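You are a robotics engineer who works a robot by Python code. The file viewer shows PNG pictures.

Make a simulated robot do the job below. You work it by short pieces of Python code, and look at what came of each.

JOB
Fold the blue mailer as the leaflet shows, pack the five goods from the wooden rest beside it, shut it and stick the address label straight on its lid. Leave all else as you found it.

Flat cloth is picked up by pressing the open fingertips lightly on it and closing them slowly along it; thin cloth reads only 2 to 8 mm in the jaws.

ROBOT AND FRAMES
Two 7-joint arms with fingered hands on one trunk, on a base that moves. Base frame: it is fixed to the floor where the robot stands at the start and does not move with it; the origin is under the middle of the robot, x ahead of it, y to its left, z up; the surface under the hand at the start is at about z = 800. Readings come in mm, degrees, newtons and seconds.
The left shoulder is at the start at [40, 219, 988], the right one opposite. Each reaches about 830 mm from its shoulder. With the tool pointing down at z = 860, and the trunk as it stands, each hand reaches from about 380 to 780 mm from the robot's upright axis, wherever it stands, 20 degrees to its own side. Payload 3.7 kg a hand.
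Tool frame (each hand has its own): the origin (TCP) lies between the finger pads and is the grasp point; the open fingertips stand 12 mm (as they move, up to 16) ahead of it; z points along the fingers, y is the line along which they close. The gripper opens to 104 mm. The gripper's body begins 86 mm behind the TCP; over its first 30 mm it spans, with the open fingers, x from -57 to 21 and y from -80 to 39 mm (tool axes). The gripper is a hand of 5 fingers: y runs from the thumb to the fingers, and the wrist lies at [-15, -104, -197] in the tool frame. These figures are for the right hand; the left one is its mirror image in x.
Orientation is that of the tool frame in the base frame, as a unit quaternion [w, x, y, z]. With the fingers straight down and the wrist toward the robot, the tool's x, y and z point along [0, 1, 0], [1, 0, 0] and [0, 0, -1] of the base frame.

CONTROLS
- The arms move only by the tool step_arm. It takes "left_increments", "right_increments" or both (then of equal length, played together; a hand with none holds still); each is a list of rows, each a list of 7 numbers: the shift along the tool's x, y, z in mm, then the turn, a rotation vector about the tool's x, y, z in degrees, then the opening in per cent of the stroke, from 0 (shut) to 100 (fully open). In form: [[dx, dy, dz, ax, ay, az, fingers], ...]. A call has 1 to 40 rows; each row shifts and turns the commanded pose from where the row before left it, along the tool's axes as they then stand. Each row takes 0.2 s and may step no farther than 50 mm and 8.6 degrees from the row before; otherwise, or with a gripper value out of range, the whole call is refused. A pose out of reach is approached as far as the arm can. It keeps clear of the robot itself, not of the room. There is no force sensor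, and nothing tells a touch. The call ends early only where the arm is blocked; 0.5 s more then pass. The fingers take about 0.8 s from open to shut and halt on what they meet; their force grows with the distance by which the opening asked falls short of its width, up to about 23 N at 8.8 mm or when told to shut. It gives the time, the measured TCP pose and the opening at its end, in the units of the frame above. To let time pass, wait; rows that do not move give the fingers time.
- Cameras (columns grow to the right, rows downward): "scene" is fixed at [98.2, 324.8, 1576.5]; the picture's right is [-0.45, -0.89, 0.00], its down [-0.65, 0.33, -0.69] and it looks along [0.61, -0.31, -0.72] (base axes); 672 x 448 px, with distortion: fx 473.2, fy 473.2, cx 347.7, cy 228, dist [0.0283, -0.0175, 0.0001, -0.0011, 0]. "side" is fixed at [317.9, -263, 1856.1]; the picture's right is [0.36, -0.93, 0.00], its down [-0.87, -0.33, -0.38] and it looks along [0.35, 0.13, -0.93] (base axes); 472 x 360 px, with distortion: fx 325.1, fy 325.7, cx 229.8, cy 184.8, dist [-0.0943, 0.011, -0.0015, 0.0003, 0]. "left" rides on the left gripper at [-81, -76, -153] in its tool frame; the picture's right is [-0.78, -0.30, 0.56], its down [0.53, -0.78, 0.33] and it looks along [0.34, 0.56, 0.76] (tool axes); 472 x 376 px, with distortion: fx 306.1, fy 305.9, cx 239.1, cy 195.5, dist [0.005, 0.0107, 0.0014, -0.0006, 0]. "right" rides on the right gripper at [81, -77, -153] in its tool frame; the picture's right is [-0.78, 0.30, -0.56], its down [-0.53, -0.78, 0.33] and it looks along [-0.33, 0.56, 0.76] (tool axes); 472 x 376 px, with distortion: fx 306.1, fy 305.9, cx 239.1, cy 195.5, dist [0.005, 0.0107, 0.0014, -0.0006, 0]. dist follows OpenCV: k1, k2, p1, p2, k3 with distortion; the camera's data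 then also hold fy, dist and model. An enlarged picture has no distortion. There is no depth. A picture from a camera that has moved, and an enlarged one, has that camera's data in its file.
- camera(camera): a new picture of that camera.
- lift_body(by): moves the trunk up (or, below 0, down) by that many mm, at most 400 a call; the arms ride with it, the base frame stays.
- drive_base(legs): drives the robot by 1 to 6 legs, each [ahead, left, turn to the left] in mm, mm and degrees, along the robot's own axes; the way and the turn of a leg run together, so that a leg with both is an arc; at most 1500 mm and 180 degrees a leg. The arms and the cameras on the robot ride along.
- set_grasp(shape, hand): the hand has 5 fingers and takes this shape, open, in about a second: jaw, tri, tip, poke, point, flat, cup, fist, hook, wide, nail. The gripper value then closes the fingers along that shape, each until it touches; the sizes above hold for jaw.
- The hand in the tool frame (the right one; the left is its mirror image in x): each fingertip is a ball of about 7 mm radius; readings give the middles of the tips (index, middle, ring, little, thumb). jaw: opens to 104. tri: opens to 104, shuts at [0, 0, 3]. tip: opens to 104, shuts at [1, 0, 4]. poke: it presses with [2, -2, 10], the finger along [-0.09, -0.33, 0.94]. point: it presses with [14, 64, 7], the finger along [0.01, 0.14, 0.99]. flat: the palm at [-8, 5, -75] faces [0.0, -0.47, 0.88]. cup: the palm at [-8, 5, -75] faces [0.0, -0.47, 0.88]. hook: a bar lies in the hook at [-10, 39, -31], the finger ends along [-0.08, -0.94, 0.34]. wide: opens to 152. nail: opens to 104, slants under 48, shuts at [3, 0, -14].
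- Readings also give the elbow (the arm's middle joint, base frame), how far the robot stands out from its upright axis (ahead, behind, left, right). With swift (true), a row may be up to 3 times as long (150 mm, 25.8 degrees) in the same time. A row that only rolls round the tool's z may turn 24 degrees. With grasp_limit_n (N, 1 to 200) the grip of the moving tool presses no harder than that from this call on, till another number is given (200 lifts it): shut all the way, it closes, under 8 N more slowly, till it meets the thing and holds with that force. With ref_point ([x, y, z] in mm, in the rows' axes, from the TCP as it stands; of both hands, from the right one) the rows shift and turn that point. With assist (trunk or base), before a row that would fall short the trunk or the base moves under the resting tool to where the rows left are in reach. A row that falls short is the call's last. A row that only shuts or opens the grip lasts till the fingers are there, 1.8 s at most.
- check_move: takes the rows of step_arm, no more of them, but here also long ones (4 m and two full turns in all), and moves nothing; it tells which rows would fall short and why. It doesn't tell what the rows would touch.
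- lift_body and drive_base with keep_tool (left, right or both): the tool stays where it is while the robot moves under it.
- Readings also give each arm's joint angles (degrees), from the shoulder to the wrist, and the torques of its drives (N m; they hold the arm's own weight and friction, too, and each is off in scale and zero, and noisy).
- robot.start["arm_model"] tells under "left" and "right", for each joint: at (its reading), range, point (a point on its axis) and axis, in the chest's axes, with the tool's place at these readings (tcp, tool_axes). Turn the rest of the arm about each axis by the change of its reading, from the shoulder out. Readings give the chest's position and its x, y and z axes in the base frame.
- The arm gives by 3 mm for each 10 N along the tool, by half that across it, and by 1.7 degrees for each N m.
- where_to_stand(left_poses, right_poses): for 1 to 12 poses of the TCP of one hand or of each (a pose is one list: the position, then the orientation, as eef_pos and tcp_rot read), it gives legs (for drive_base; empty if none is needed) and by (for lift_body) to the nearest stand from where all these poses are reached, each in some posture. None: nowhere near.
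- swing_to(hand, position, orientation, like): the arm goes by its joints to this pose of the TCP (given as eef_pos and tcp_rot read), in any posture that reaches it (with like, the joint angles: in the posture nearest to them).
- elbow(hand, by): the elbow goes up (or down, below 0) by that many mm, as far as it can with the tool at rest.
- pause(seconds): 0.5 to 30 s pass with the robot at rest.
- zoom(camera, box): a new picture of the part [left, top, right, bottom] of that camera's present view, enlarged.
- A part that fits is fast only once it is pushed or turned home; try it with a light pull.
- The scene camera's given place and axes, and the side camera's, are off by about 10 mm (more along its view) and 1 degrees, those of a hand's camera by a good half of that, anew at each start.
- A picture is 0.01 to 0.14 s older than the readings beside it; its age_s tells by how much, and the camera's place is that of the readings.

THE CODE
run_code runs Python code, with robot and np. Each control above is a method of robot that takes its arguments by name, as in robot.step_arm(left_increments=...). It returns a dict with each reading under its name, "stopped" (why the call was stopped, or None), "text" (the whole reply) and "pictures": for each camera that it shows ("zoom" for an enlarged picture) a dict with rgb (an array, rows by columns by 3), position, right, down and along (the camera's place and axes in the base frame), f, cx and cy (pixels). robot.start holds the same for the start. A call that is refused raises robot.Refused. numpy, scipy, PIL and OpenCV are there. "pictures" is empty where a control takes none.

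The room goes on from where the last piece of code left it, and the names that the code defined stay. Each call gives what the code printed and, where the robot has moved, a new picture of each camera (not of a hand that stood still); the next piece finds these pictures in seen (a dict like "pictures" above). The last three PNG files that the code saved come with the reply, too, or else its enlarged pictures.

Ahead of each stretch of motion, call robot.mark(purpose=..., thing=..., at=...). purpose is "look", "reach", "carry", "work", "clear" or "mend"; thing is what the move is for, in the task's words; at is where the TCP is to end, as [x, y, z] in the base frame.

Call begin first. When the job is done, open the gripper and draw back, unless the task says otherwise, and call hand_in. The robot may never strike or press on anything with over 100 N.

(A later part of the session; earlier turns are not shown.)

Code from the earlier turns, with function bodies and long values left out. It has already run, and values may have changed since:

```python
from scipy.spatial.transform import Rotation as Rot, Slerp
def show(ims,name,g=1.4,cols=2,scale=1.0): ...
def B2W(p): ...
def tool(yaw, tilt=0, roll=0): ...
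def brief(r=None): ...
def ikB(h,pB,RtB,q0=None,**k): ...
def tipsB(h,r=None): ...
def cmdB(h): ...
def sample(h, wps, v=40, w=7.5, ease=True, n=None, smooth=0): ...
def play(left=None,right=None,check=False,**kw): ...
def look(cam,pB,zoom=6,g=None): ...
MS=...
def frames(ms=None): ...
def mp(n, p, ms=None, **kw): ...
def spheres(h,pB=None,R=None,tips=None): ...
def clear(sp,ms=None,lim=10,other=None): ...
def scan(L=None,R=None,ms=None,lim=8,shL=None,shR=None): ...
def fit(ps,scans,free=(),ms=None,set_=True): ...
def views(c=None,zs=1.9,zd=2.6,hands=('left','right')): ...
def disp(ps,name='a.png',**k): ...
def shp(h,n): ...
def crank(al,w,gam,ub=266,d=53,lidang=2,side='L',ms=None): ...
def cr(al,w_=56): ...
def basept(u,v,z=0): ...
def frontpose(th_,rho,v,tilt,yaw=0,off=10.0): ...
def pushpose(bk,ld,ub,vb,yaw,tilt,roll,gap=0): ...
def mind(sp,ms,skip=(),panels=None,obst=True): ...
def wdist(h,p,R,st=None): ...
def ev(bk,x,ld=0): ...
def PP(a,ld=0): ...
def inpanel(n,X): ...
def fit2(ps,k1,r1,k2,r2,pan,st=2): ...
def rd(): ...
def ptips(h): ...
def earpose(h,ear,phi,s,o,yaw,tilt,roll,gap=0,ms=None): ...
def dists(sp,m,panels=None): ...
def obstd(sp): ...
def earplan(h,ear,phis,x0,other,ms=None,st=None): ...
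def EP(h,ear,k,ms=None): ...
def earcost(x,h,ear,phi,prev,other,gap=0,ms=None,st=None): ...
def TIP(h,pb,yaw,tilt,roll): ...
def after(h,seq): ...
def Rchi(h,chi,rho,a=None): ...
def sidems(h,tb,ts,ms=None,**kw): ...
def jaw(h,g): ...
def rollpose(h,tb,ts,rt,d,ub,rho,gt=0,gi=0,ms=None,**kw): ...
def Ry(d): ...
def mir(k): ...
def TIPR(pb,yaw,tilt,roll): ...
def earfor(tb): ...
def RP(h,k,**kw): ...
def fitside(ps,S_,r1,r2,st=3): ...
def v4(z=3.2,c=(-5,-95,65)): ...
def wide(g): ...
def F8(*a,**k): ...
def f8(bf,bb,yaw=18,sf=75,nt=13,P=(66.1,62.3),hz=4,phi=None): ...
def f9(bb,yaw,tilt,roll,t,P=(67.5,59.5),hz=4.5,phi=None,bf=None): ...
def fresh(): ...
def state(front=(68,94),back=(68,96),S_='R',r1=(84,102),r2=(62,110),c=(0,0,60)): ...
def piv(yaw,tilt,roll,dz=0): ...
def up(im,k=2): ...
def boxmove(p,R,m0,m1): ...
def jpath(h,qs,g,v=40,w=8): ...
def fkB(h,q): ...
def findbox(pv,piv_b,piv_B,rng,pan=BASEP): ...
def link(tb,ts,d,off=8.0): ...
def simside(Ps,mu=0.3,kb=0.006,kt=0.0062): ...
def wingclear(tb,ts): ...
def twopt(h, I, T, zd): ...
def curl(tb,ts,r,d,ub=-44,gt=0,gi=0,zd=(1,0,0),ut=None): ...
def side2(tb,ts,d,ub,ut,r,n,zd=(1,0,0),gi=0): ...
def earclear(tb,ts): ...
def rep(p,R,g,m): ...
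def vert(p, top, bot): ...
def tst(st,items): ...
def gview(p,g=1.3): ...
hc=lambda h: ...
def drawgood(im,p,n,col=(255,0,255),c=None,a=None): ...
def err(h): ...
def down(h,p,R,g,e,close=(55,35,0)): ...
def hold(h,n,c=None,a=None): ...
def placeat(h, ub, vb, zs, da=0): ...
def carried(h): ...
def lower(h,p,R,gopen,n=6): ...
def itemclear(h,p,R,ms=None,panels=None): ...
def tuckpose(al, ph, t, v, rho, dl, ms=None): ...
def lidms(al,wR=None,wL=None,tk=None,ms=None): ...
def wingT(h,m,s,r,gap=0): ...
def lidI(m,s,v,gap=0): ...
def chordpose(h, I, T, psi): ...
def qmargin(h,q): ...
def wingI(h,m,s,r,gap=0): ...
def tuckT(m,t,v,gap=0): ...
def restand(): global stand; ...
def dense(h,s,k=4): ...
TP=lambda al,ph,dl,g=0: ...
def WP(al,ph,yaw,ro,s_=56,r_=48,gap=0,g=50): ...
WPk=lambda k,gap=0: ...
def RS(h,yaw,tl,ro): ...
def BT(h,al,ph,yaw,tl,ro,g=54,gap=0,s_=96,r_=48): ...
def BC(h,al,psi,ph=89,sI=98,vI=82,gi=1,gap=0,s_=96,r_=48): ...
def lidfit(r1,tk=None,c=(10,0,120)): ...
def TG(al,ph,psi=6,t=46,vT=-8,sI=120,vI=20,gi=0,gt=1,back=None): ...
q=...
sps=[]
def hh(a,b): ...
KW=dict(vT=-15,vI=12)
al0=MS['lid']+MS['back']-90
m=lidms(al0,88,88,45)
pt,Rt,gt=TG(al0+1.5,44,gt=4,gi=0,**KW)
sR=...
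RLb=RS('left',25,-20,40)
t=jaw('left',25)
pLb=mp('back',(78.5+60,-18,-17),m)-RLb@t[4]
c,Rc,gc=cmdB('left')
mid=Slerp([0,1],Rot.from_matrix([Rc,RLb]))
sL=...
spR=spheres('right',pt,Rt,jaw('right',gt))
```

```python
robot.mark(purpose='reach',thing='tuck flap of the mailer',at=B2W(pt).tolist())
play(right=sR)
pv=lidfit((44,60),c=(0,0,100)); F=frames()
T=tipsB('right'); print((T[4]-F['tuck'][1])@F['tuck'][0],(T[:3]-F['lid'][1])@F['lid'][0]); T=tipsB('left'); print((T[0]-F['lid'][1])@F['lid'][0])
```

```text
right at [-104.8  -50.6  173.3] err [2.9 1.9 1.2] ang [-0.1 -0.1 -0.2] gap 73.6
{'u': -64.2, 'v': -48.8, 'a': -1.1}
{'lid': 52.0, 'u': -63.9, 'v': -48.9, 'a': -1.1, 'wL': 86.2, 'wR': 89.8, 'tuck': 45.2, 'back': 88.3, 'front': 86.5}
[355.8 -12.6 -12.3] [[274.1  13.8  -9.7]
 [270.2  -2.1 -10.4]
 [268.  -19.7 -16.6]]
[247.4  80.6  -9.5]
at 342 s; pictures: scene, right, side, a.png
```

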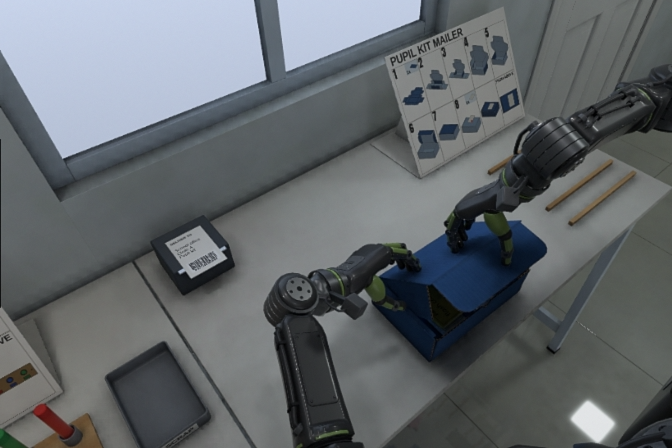

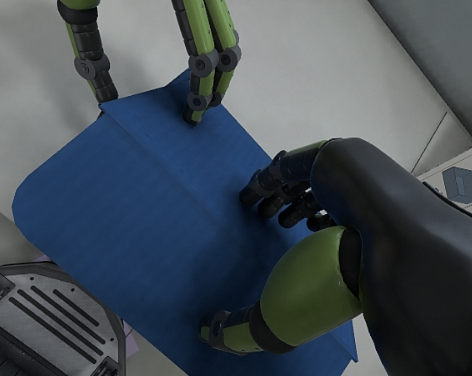

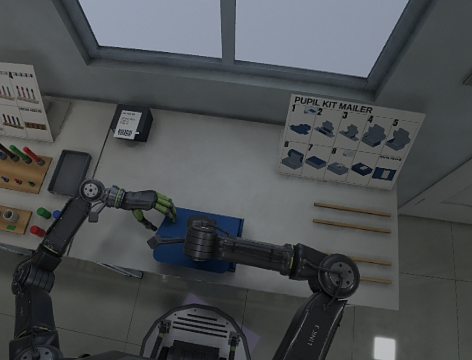

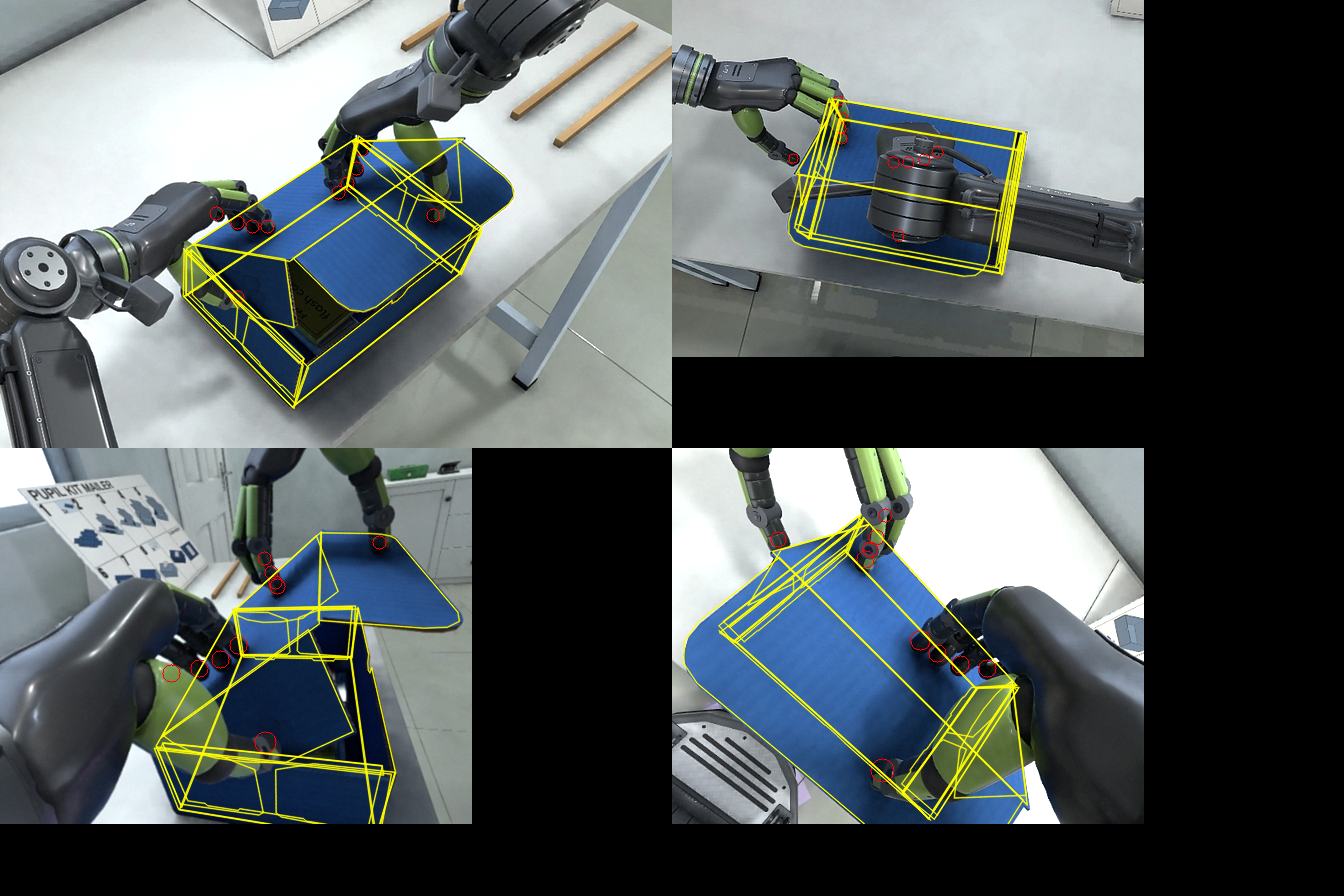

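```python
robot.mark(purpose='reach',thing='back wall of the mailer',at=B2W(pLb).tolist())
play(left=sL)
pv=lidfit((44,60),c=(10,0,100)); F=frames()
T=tipsB('right'); print((T[4]-F['tuck'][1])@F['tuck'][0],(T[:1]-F['lid'][1])@F['lid'][0]); T=tipsB('left'); print((T[4]-F['back'][1])@F['back'][0],mind(spheres('left'),MS))
a=look('left',tipsB('left')[4],2.5); b=look('side',tipsB('left')[4],6); c=look('scene',tipsB('left')[4],6); d=look('scene',basept(-78,100,80),5)
show([p['rgb'] for p in(a,b,c,d)],'b.png',g=1.8)
```

```text
left at [ 51.9 -76.4  52.4] err [ 0.4 -0.6 -0.7] ang [ 0.   0.1 -0.1] gap 25.5
{'u': -64.5, 'v': -48.5, 'a': -1.2}
{'lid': 51.5, 'u': -65.0, 'v': -48.5, 'a': -1.1, 'wL': 86.5, 'wR': 88.2, 'tuck': 44.2, 'back': 88.3, 'front': 87.2}
[356.9 -14.   -9.7] [[274.   12.5  -8.7]]
[138.6 -18.4 -18.5] (2.5330780229842134, 'back:t2')
at 345 s; pictures: scene, left, side, a.png, b.png
```

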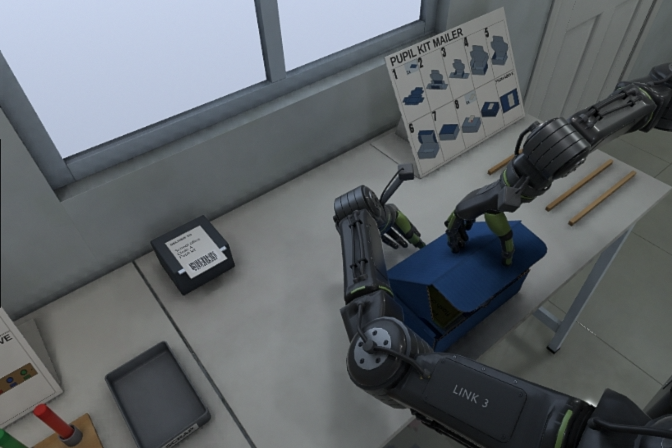

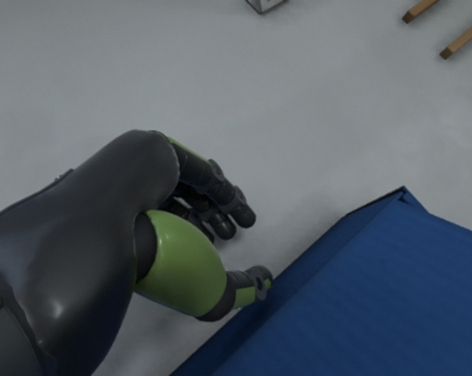

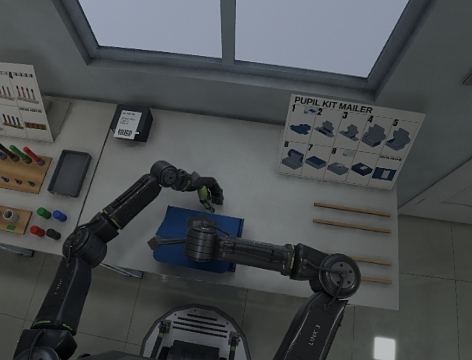

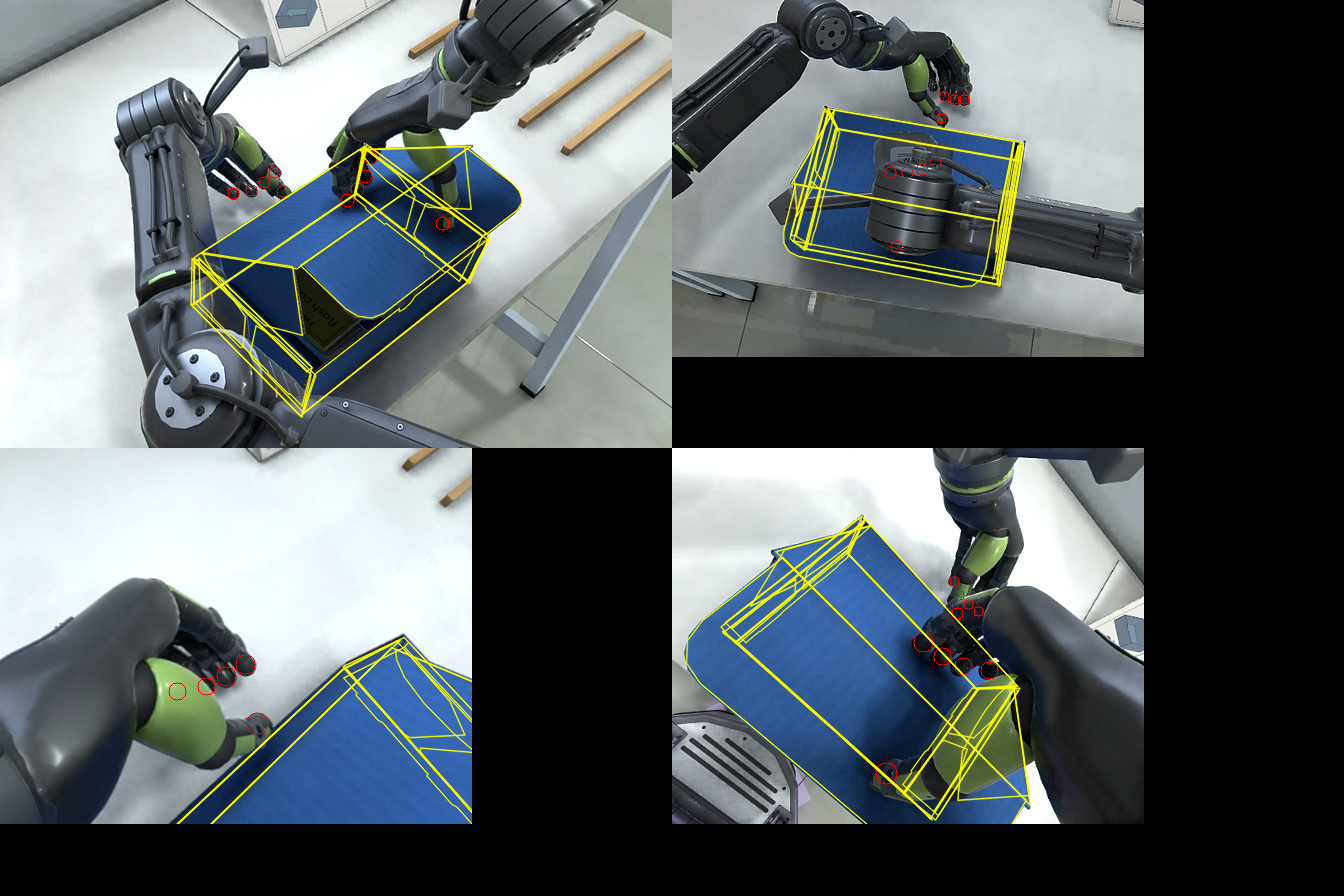

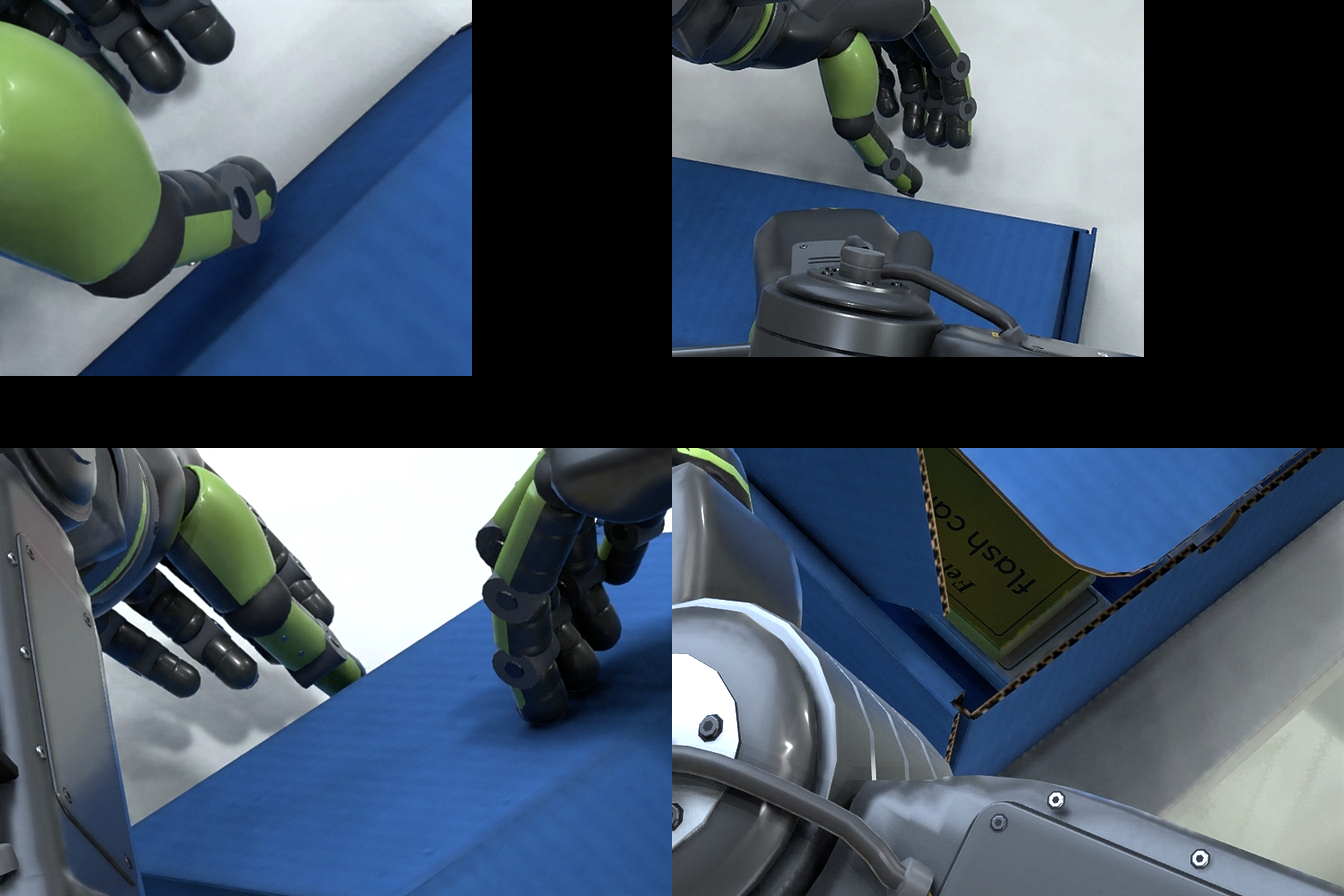

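```python
e=np.array([2.5,1.8,0.3])
def TGc(al,ph,back,du=0,**k):
    p,R,g=TG(al,ph,back=back,**{**KW,'gt':0.5,**k}); return (p-e+[du,0,0],R,g)
sR=sample('right',[TGc(51.5,48,88.3),TGc(52,66,87.5),TGc(53,86,86,0.5),TGc(55,105,85,1)],n=14,smooth=1)
c,Rc,gc=cmdB('left'); sL=sample('left',[(c+[-4,0,0],Rc,gc)],n=3)
play(left=sL,right=sR,check=True)
robot.mark(purpose='work',thing='tuck flap of the mailer',at=B2W(sR[-1][0]).tolist())
play(left=sL,right=sR)
MS.update(back=85.5,lid=59,tuck=100)
pv=views(c=basept(-10,0,90),zs=2.2,zd=2.9); fit(pv,{'u':(MS['u']-3,MS['u']+8,['base','front','oL','oR','tL','tR'])},free=('u','v','a')); fit(pv,{'back':(83,89.5,['back','lid']),'lid':(50,68,['lid','wL','wR']),'tuck':(80,115)},free=('u','v','a','lid','tuck','back','front')); disp(pv); F=frames()
T=tipsB('right'); print((T[4]-F['tuck'][1])@F['tuck'][0],(T[:1]-F['lid'][1])@F['lid'][0]); T=tipsB('left'); print((T[4]-F['back'][1])@F['back'][0])
print('tip',(mp('tuck',(383.3,0,-1.5))-F['base'][1])@F['base'][0],'front top',(mp('front',(-157.2,30,0))-F['base'][1])@F['base'][0])
```

```text
every row is in reach
left fingertips at the last pose, as now bent (base frame): [[630.0, -112.0, 849.0], [629.0, -99.0, 838.0], [631.0, -84.0, 831.0], [637.0, -65.0, 830.0], [593.0, -97.0, 860.0]]
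right fingertips at the last pose, as now bent (base frame): [[496.0, -83.0, 957.0], [505.0, -98.0, 955.0], [514.0, -113.0, 956.0], [520.0, -127.0, 967.0], [429.0, -129.0, 925.0]]
left at [ 48.2 -76.3  51.3] err [ 0.7 -0.4 -1.8] ang [0.1 0.1 0. ] gap 26.1
right at [-102.9  -53.6  140.6] err [-1.1  1.1 -1.1] ang [0.  0.4 0. ] gap 54.9
{'u': -60.5, 'v': -48.9, 'a': -2.1}
{'back': 89.8, 'lid': 61.5, 'tuck': 89.0, 'u': -57.6, 'v': -48.2, 'a': -1.6, 'front': 85.5}
[345.3 -15.9  -7.8] [[276.5   9.3 -16.8]]
[136.  -18.5 -11. ]
tip [-92.3  -0.   88.4] front top [-84.5  30.   77.2]
at 349 s; pictures: scene, right, left, side, a.png
```

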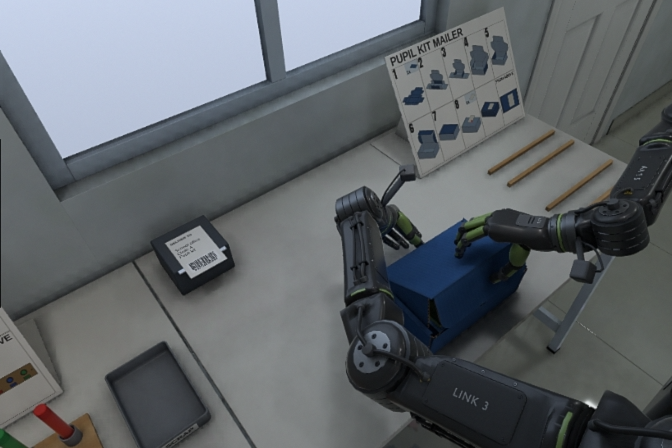

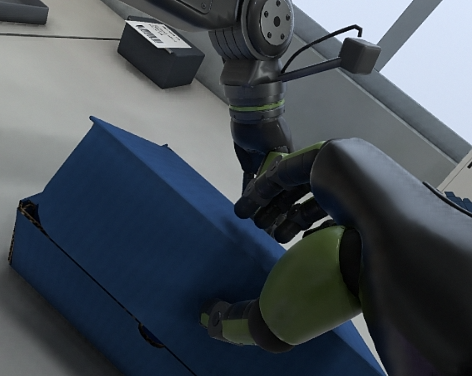

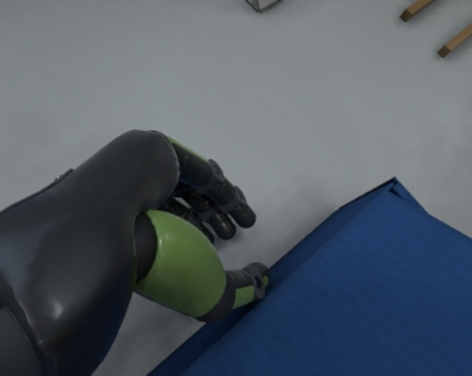

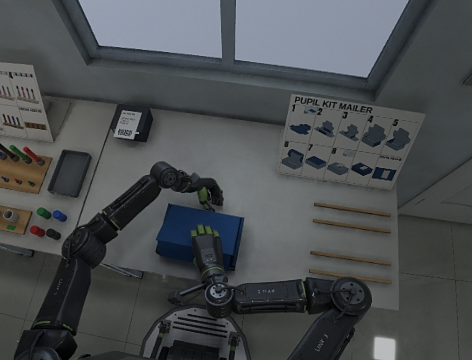

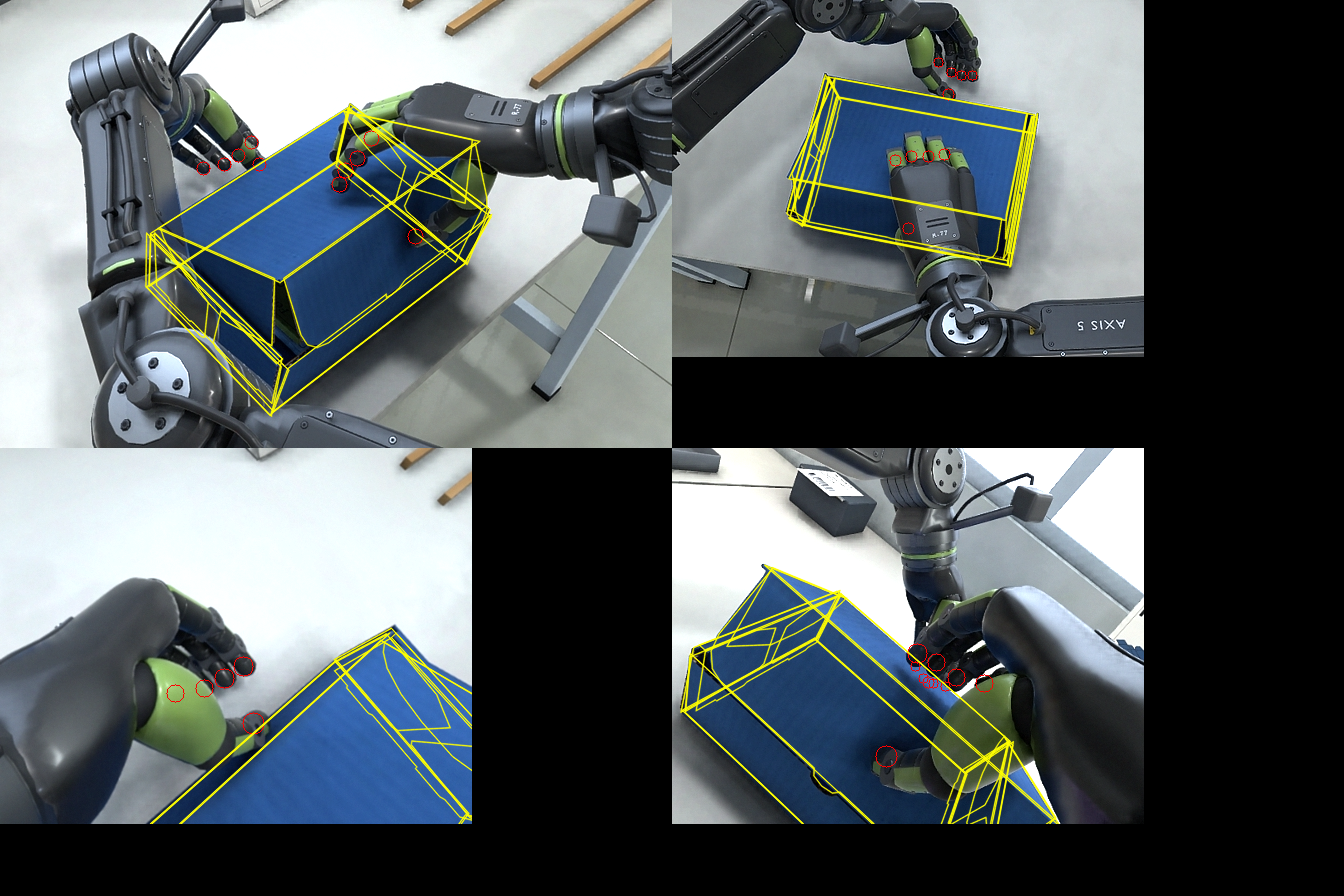

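```python
F=frames(); loc=lambda X:(X-F['base'][1])@F['base'][0]
print('now',loc(tipsB('right')[4]),loc(tipsB('right')[0]))
for al,ph in[(61.3,89),(59,97),(57,103),(57,106),(60,104)]:
    m=lidms(al,88,88,ph); print(al,ph,loc(tuckT(m,38,-15,-1.5)),loc(lidI(m,121,10)),loc(mp('tuck',(383.3,0,-1.5),m)))
e=err('right'); print(e)
def TGe(al,ph,du=0,**k):
    p,R,g=TG(al,ph,**{'vT':-16,'vI':10,'t':38,'sI':121,'gt':-1.5,**k}); return (p-e+[du,0,0],R,g)
print(TGe(61.3,89,gi=7.8)[0]-cmdB('right')[0],TGe(61.3,89,gi=7.8)[2],cmdB('right')[2])
sR=sample('right',[TGe(59,97,1,gi=3),TGe(57,105,2.5)],n=7)
play(right=sR)
MS.update(lid=57.5,tuck=102)
def tuckfit(r1,r2,c=(-20,0,90)):
    global F
    pv=views(c=basept(*c),zs=2.4,zd=3.0); fit(pv,{'u':(MS['u']-4,MS['u']+6,['base','front','oL','oR','tL','tR'])},free=('u','v','a')); fit(pv,{'lid':(*r1,['lid','wL','wR']),'tuck':r2},free=('u','v','a','lid','tuck','back','front')); disp(pv); F=frames()
    T=tipsB('right'); print((T[4]-F['tuck'][1])@F['tuck'][0],(T[:1]-F['lid'][1])@F['lid'][0]); T=tipsB('left'); print((T[4]-F['back'][1])@F['back'][0])
    print('tip',loc(mp('tuck',(383.3,0,-1.5))),'front top',loc(mp('front',(-157.2,30,0))))
    a=look('scene',basept(-80,85,85),6); b=look('right',basept(-80,85,85),3)
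    show([a['rgb'],b['rgb']],'b.png',g=2.0); return pv
pv=tuckfit((50,68),(85,115))
```

```text
now [-79.  -15.9 124.5] [-17.9   9.3 148.6]
61.3 89 [-80.2 -15.  123.7] [-21.7  10.  141.6] [-92.4  -0.   88.2]
59 97 [-74.3 -15.  126.7] [-19.1  10.  145.6] [-82.9   0.   90.3]
57 103 [-69.3 -15.  129.9] [-16.6  10.  149. ] [-75.4   0.   92.9]
57 106 [-67.7 -15.  128.9] [-16.6  10.  149. ] [-71.8  -0.   91.6]
60 104 [-71.4 -15.  121.7] [-20.2  10.  143.9] [-74.8  -0.   84.4]
[-1.1  1.1 -1.1]
[-3.6  0.2 -1.9] 55.39420243801745 51.828297466389216
right at [-97.8 -54.3 142.5] err [-1.8  0.4 -0.5] ang [ 0.2  0.5 -0.1] gap 49.5
{'u': -58.5, 'v': -47.4, 'a': -1.1}
{'lid': 59.0, 'tuck': 102.2, 'u': -58.0, 'v': -47.7, 'a': -1.2, 'back': 89.8, 'front': 85.5}
[343.6 -15.5  -8.8] [[276.7   7.1 -12.4]]
[136.1 -18.2 -10.3]
tip [-76.7  -0.   88.5] front top [-84.5  30.   77.2]
at 350 s; pictures: scene, right, side, a.png, b.png
```

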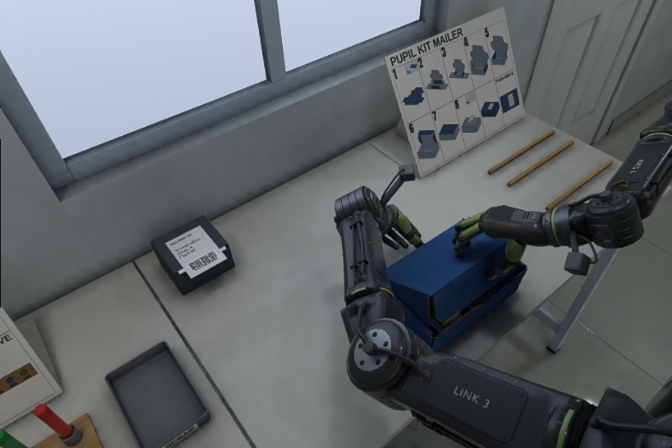

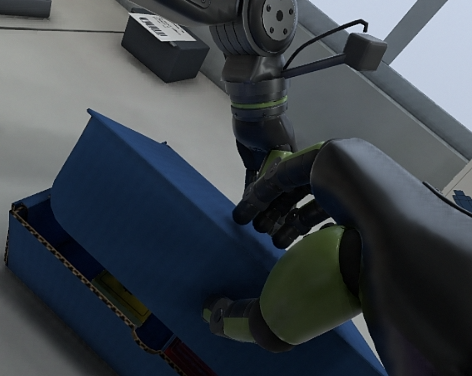

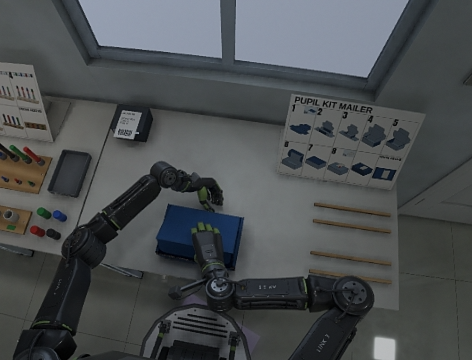

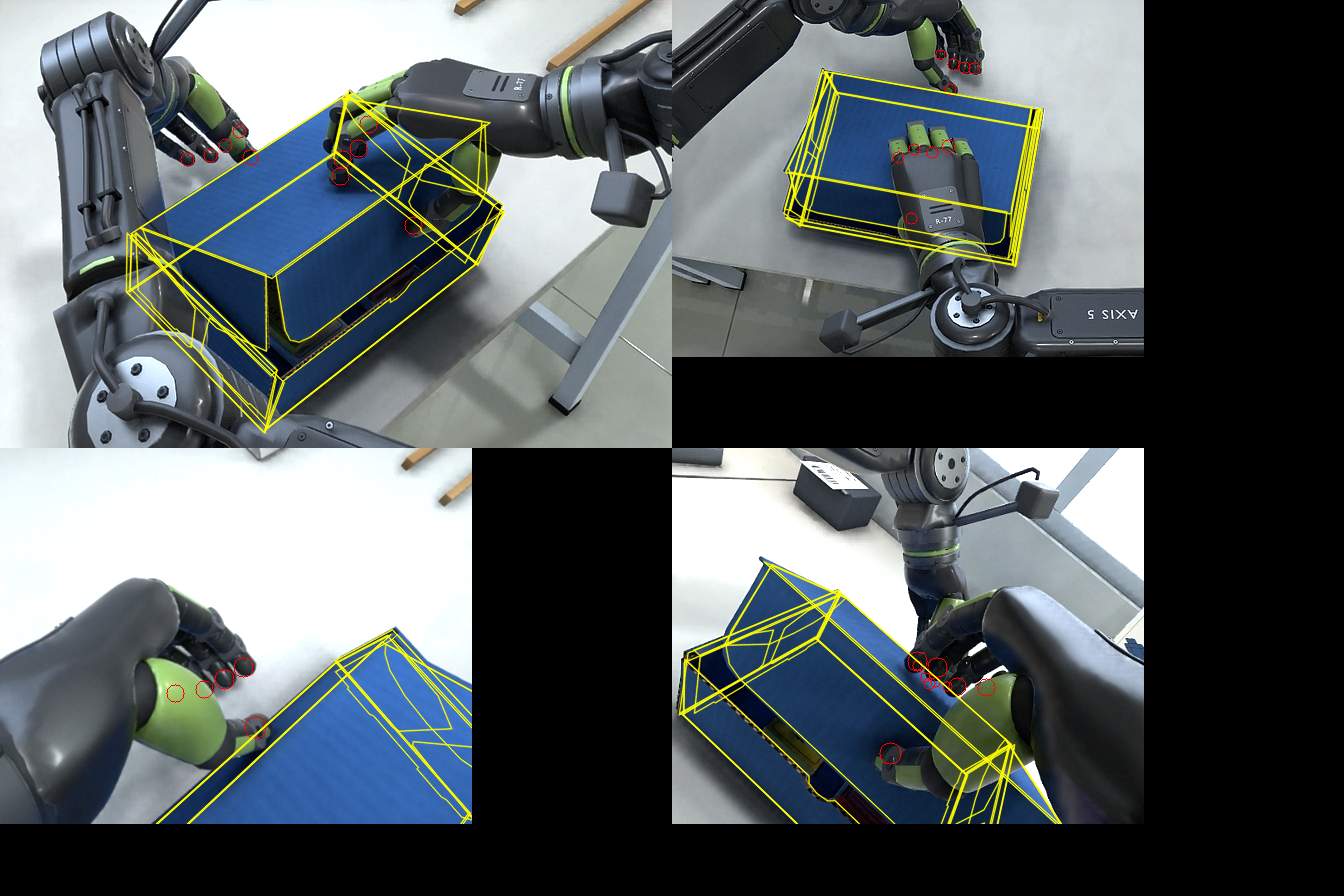

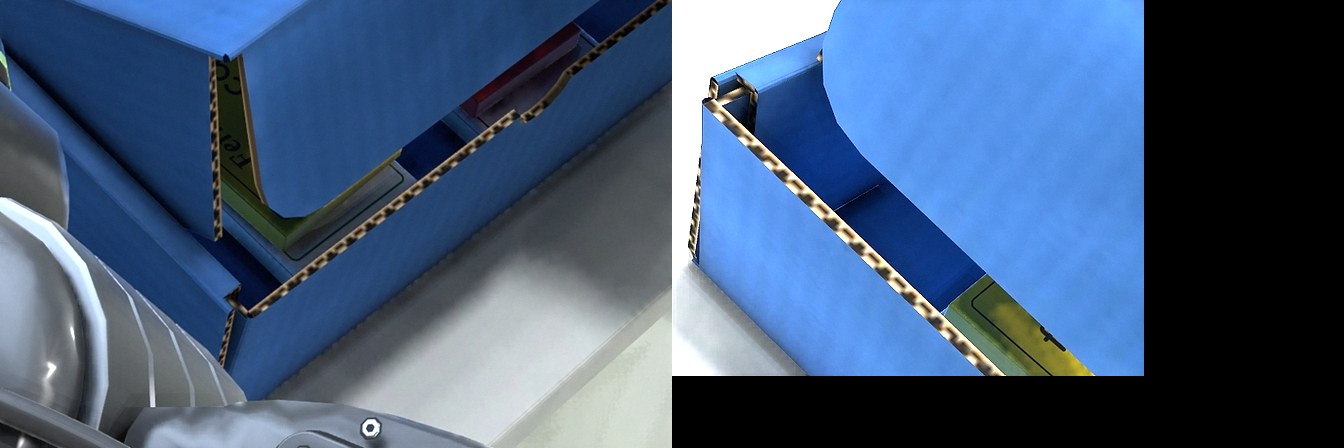

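```python
def aboutlid(p,R,d):
    F=frames(); o=mp('lid',(155.5,0,0)); ax=F['base'][0][:,1]; Q=Rot.from_rotvec(-np.radians(d)*ax).as_matrix(); return o+Q@(p-o),Q@R
c,Rc,gc=cmdB('right')
K=[aboutlid(c,Rc,d)+(gc,) for d in(4,8,12)]
print([loc(k[0]) for k in K]); sR=sample('right',K,n=7); play(right=sR,check=True)
robot.mark(purpose='work',thing='lid of the mailer',at=B2W(sR[-1][0]).tolist())
play(right=sR); brief()
MS.update(lid=70,tuck=102)
pv=tuckfit((62,78),(88,112))
```

```text
[array([-42.2,  -7.7, 134.6]), array([-46. ,  -7.7, 125.9]), array([-49.2,  -7.7, 117. ])]
every row is in reach
right fingertips at the last pose, as now bent (base frame): [[476.0, -92.0, 930.0], [488.0, -104.0, 931.0], [493.0, -121.0, 931.0], [499.0, -136.0, 942.0], [433.0, -124.0, 898.0]]
right at [-110.   -51.8  117.6] err [-2.6  2.6  0.6] ang [ 0.1  0.3 -0. ] gap 46.8
left B [ 49.7 -75.1  51.7] gap 26.9 jaw q [62.0, 13.0, -62.0, 55.0, 86.0, -64.0, 22.0] tq [15.45, -1.71, 2.46, 3.36, 1.36, -1.03, -0.02]
right B [-110.   -51.8  117.6] gap 46.8 jaw q [67.0, 35.0, -105.0, 136.0, -11.0, -80.0, 94.0] tq [12.38, -0.16, 5.3, 1.81, -1.39, -0.84, -0.15]
t 352.3 base [63.0, -181.6, 11.4] chest [68.8, -182.5, 1181.1]
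{'u': -58.0, 'v': -47.9, 'a': -1.4}
{'lid': 69.2, 'tuck': 110.2, 'u': -58.5, 'v': -47.9, 'a': -1.3, 'back': 89.8, 'front': 88.2}
[344.6 -14.6 -11.8] [[275.7  11.3 -12.5]]
[136.1 -18.  -10.9]
tip [-66.2   0.   59.6] front top [-80.7  30.   77.4]
at 352 s; pictures: scene, right, side, a.png, b.png
```

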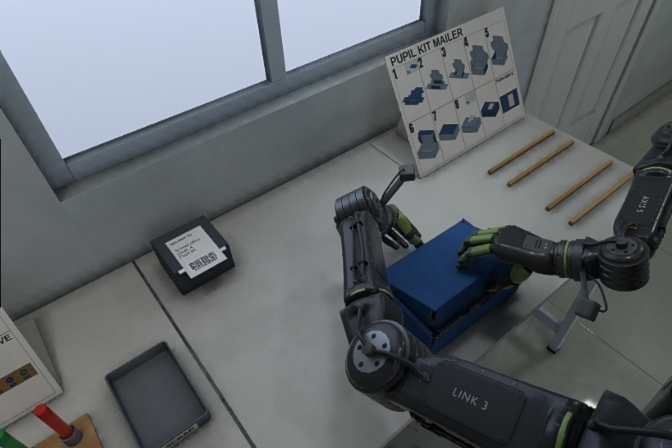

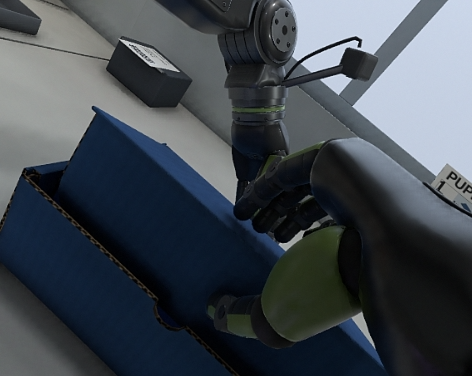

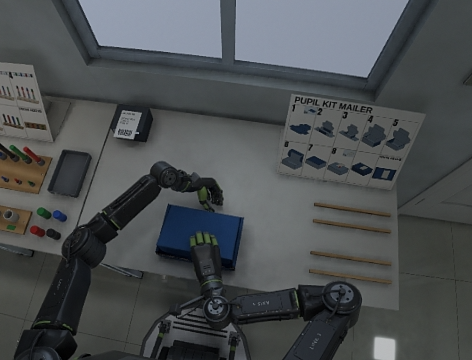

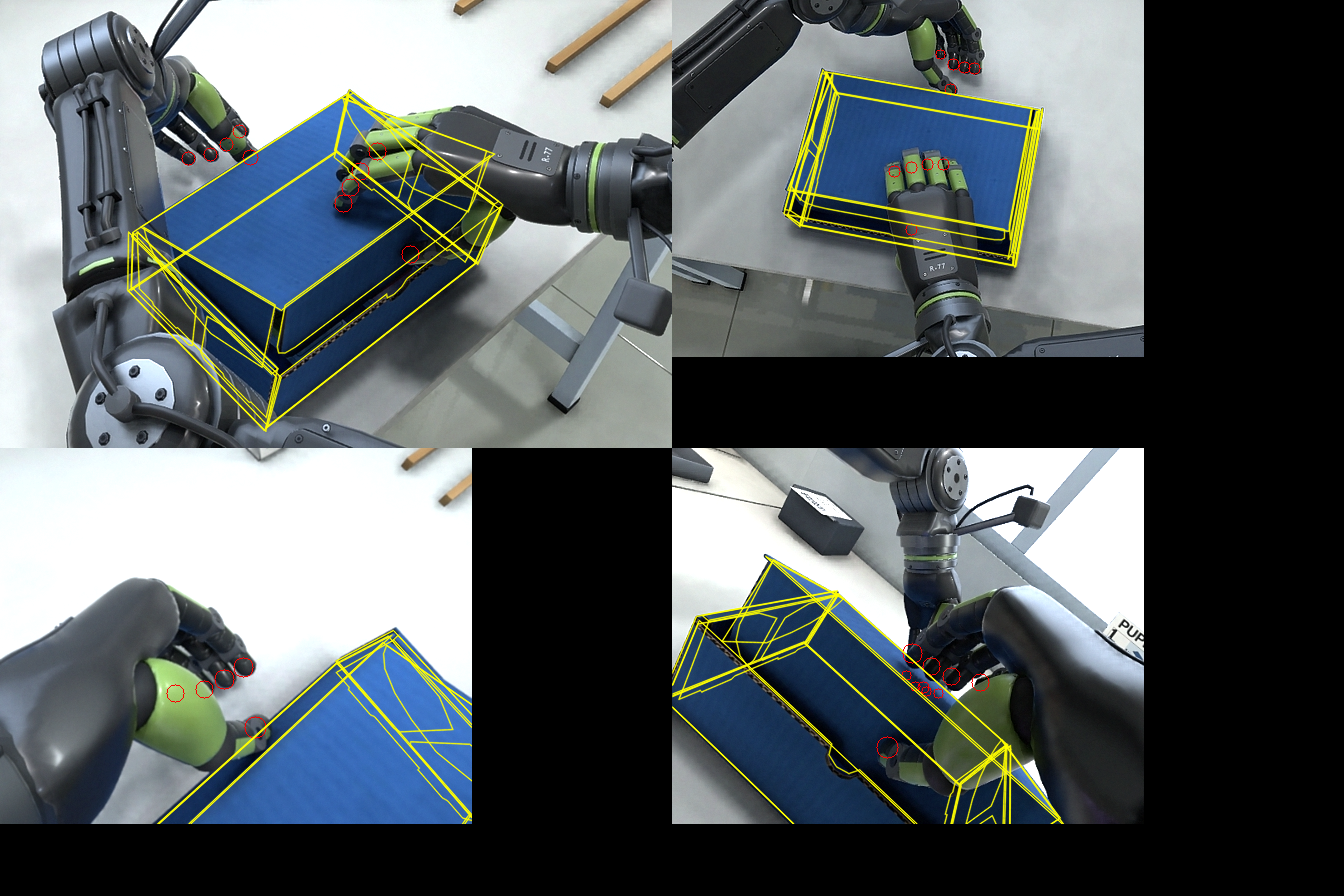

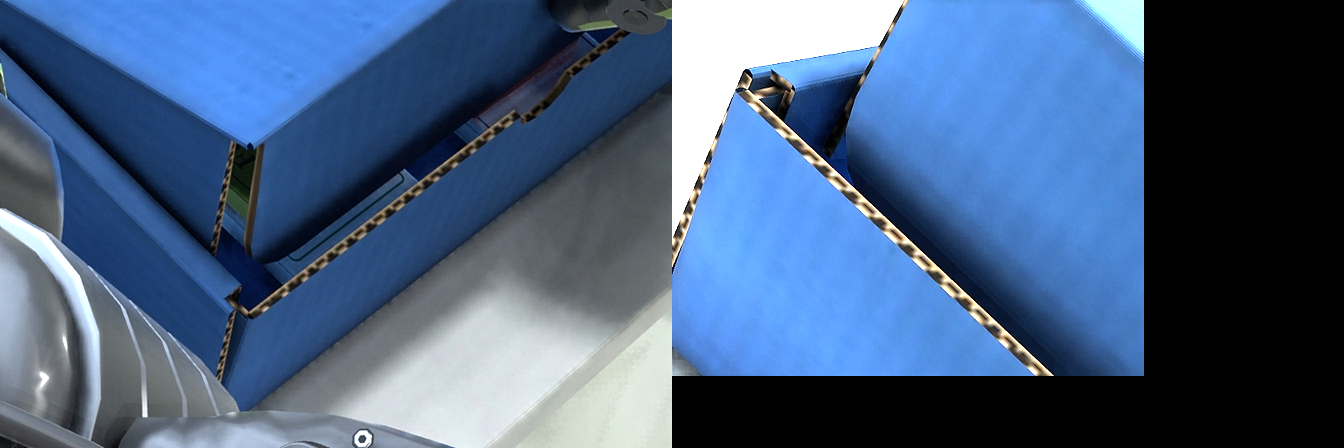

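```python
e=np.array([0.5,2.2,0.3])
def LP(al,T,gi=0.5,sI=121):
    m=lidms(al,88,88,95); p,R,g=chordpose('right',lidI(m,sI,11,gi),basept(*T),3); return (p-e,R,g)
print(loc(tipsB('right')[4]),loc(tipsB('right')[0]))
K=[LP(69.5,(-86,-15,102)),LP(72,(-98,-15,103)),LP(80,(-103,-15,95)),LP(88,(-105,-15,86)),LP(92,(-105,-15,81))]
print([(k[0].round().tolist(),round(k[2])) for k in K],cmdB('right')[0])
sR=sample('right',K[:2],n=4)
with after('right',sR): sR+=sample('right',K[2:],n=9)
sR+=[sR[-1]]*2
p,R,g=K[-1]; print(clear(spheres('right',p+e,R,jaw('right',g)),lidms(90,88,88,92,ms={**MS,'front':85}),10)); play(right=sR,check=True)
play(right=sR); brief()
MS.update(lid=90.2,tuck=92,front=86)
pv=views(c=basept(0,0,70),zs=2.4,zd=3.0); fit(pv,{'lid':(80,94,['lid'])},free=('u','v','a','lid','back','front')); disp(pv,only=['lid','front','back','oL','oR','tL','tR']); F=frames()
print(loc(tipsB('right')[0]),loc(tipsB('right')[1]))
a=look('scene',basept(-60,85,80),6); b=look('right',basept(-80,85,80),3)
show([a['rgb'],b['rgb']],'b.png',g=2.0)
```

```text
[-75.9 -14.6  98.3] [-27.5  11.3 130.4]
[([-117.0, -54.0, 117.0], 50), ([-124.0, -54.0, 115.0], 57), ([-128.0, -54.0, 103.0], 55), ([-131.0, -54.0, 91.0], 54), ([-131.0, -54.0, 84.0], 53)] [-107.4  -54.4  117. ]
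{'front:t3': 9.8, 'lid:i2': 8.7, 'lid:i3': -3.7, 'lid:m2': 6.1, 'lid:m3': -4.6, 'lid:r2': 8.9, 'lid:r3': -2.2}
every row is in reach
right fingertips at the last pose, as now bent (base frame): [[460.0, -94.0, 883.0], [468.0, -109.0, 882.0], [476.0, -125.0, 885.0], [484.0, -138.0, 896.0], [407.0, -128.0, 882.0]]
right at [-127.4  -53.5   86.4] err [3.4 0.1 2.4] ang [ 0.2 -0.7 -0.2] gap 55.2
left B [ 47.4 -75.5  50.9] gap 25.2 jaw q [61.0, 13.0, -63.0, 55.0, 86.0, -63.0, 22.0] tq [16.8, -1.44, 3.1, 2.49, 0.73, 0.09, 0.05]
right B [-127.4  -53.5   86.4] gap 55.2 jaw q [71.0, 28.0, -94.0, 128.0, 30.0, -85.0, 88.0] tq [10.96, -2.09, 2.69, 3.42, 0.52, -0.21, 0.07]
t 355.4 base [63.0, -181.6, 11.4] chest [68.6, -182.0, 1182.0]
{'lid': 92.0, 'u': -64.2, 'v': -47.5, 'a': 0.6, 'back': 91.8, 'front': 83}
[-31.1  10.5  84.2] [-26.7  -6.8  83.6]
at 355 s; pictures: scene, right, side, a.png, b.png
```

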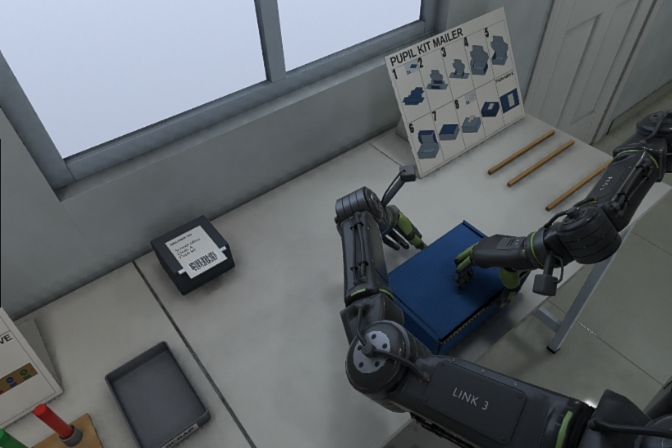

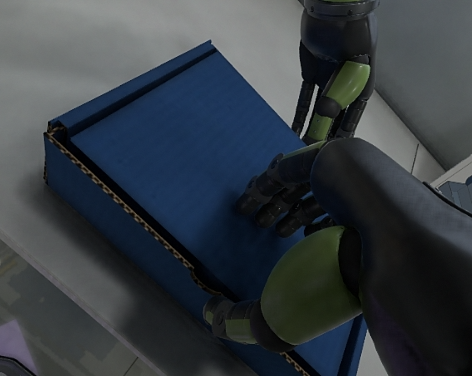

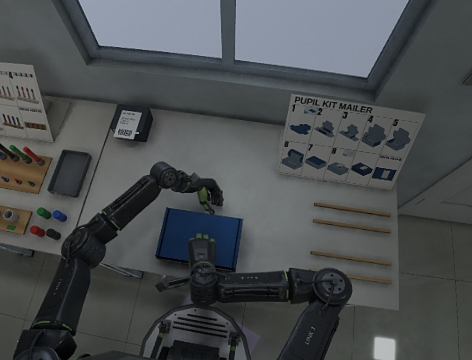

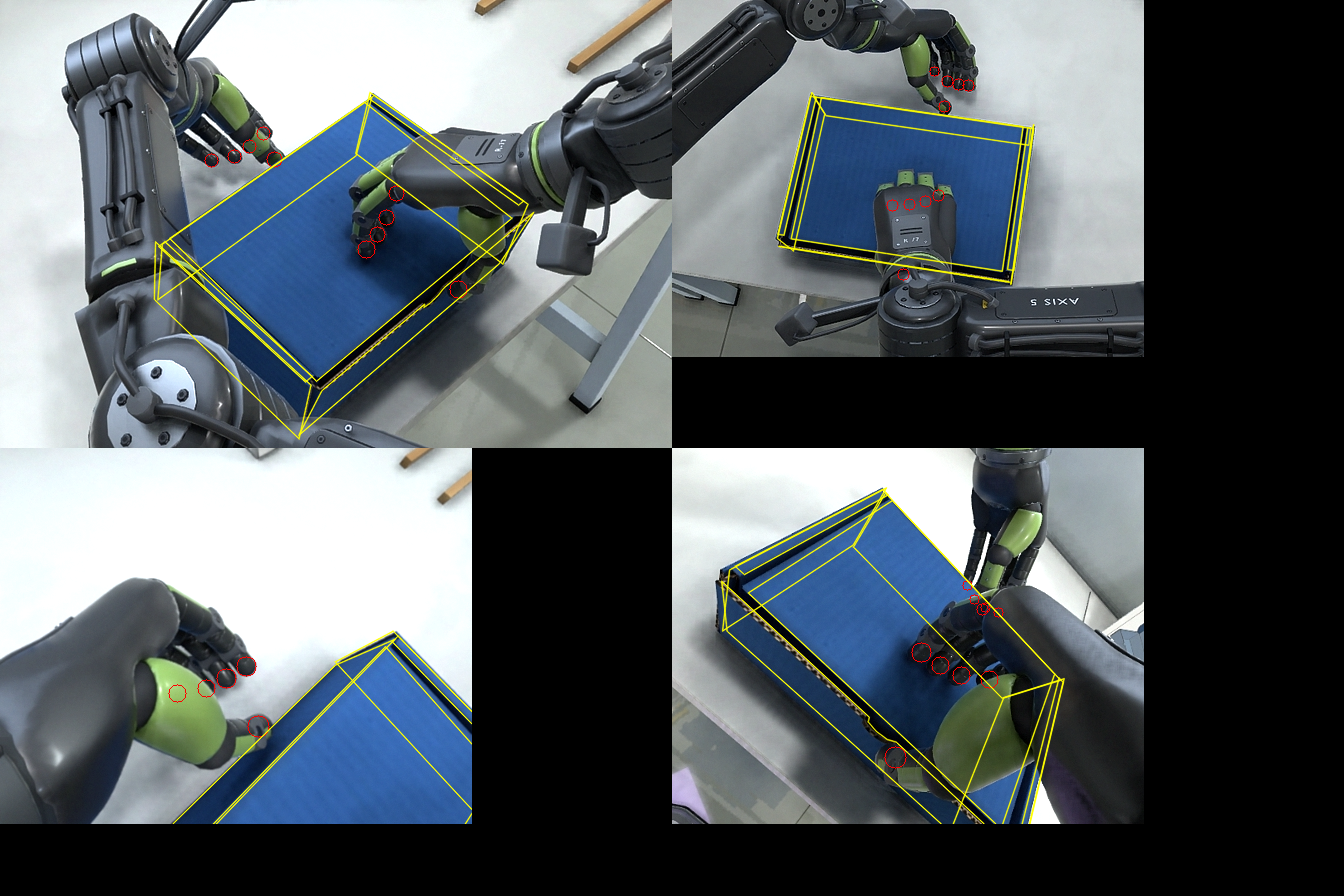

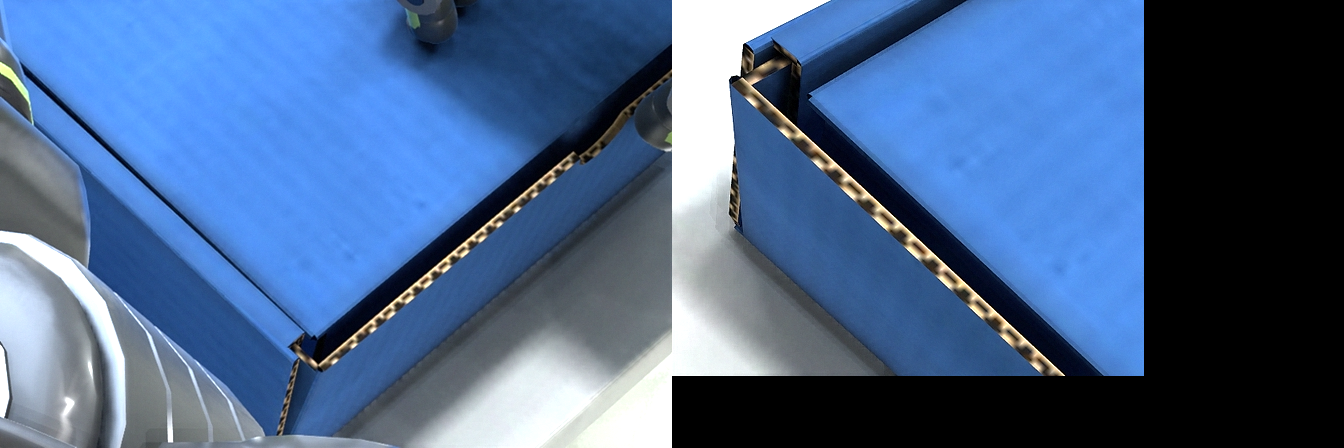

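```python
e=np.array([2.5,1,0]); I=tipsB('right')[0]+[0,0,-2]; print(loc(tipsB('right')[4]),loc(tipsB('left')[4]))
def FP(T,dz=0):
    p,R,g=chordpose('right',I+[0,0,dz],basept(*T),3); return (p-e,R,g)
K=[FP((-103,-20,72)),FP((-96,-22,67)),FP((-87,-22,66))]
print([(k[0].round().tolist(),round(k[2])) for k in K],cmdB('right')[0],cmdB('right')[2])
sR=sample('right',K,n=9); sR+=[sR[-1]]*2
c,Rc,gc=cmdB('left'); gapL=loc(tipsB('left')[4])[0]-89.5; sL=sample('left',[(c+[-gapL,0,0],Rc,gc)],n=4); print(gapL)
robot.mark(purpose='work',thing='front wall of the mailer',at=B2W(K[-1][0]).tolist())
play(left=sL,right=sR)
pv=views(c=basept(0,0,70),zs=2.4,zd=3.0); fit(pv,{'front':(82,94)},free=('u','v','a','lid','back','front')); disp(pv,only=['lid','front','back','oL','oR','tL','tR']); F=frames()
print(loc(tipsB('right')[0]),loc(tipsB('right')[4]))
a=look('scene',basept(-60,85,80),6); b=look('right',basept(-80,85,80),3)
show([a['rgb'],b['rgb']],'b.png',g=2.0)
```

```text
[-97.4 -13.8  82.6] [ 92.2 -21.6  55.4]
[([-133.0, -57.0, 80.0], 62), ([-129.0, -58.0, 78.0], 58), ([-125.0, -58.0, 77.0], 50)] [-130.8  -53.6   84. ] 52.99123963064191
2.7087707160456063
left at [ 44.9 -75.8  52.8] err [ 0.1  0.1 -0.3] ang [ 0.   0.1 -0.1] gap 26.6
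right at [-123.8  -58.3   78.7] err [ 0.9 -0.1  1.6] ang [-0.  -0.4 -0.1] gap 46.3
{'front': 88.5, 'u': -63.6, 'v': -46.9, 'a': 0.4, 'lid': 92.2, 'back': 89.8}
[-35.3   8.   84.3] [-86.4 -21.9  67.6]
at 358 s; pictures: scene, right, left, side, a.png, b.png
```

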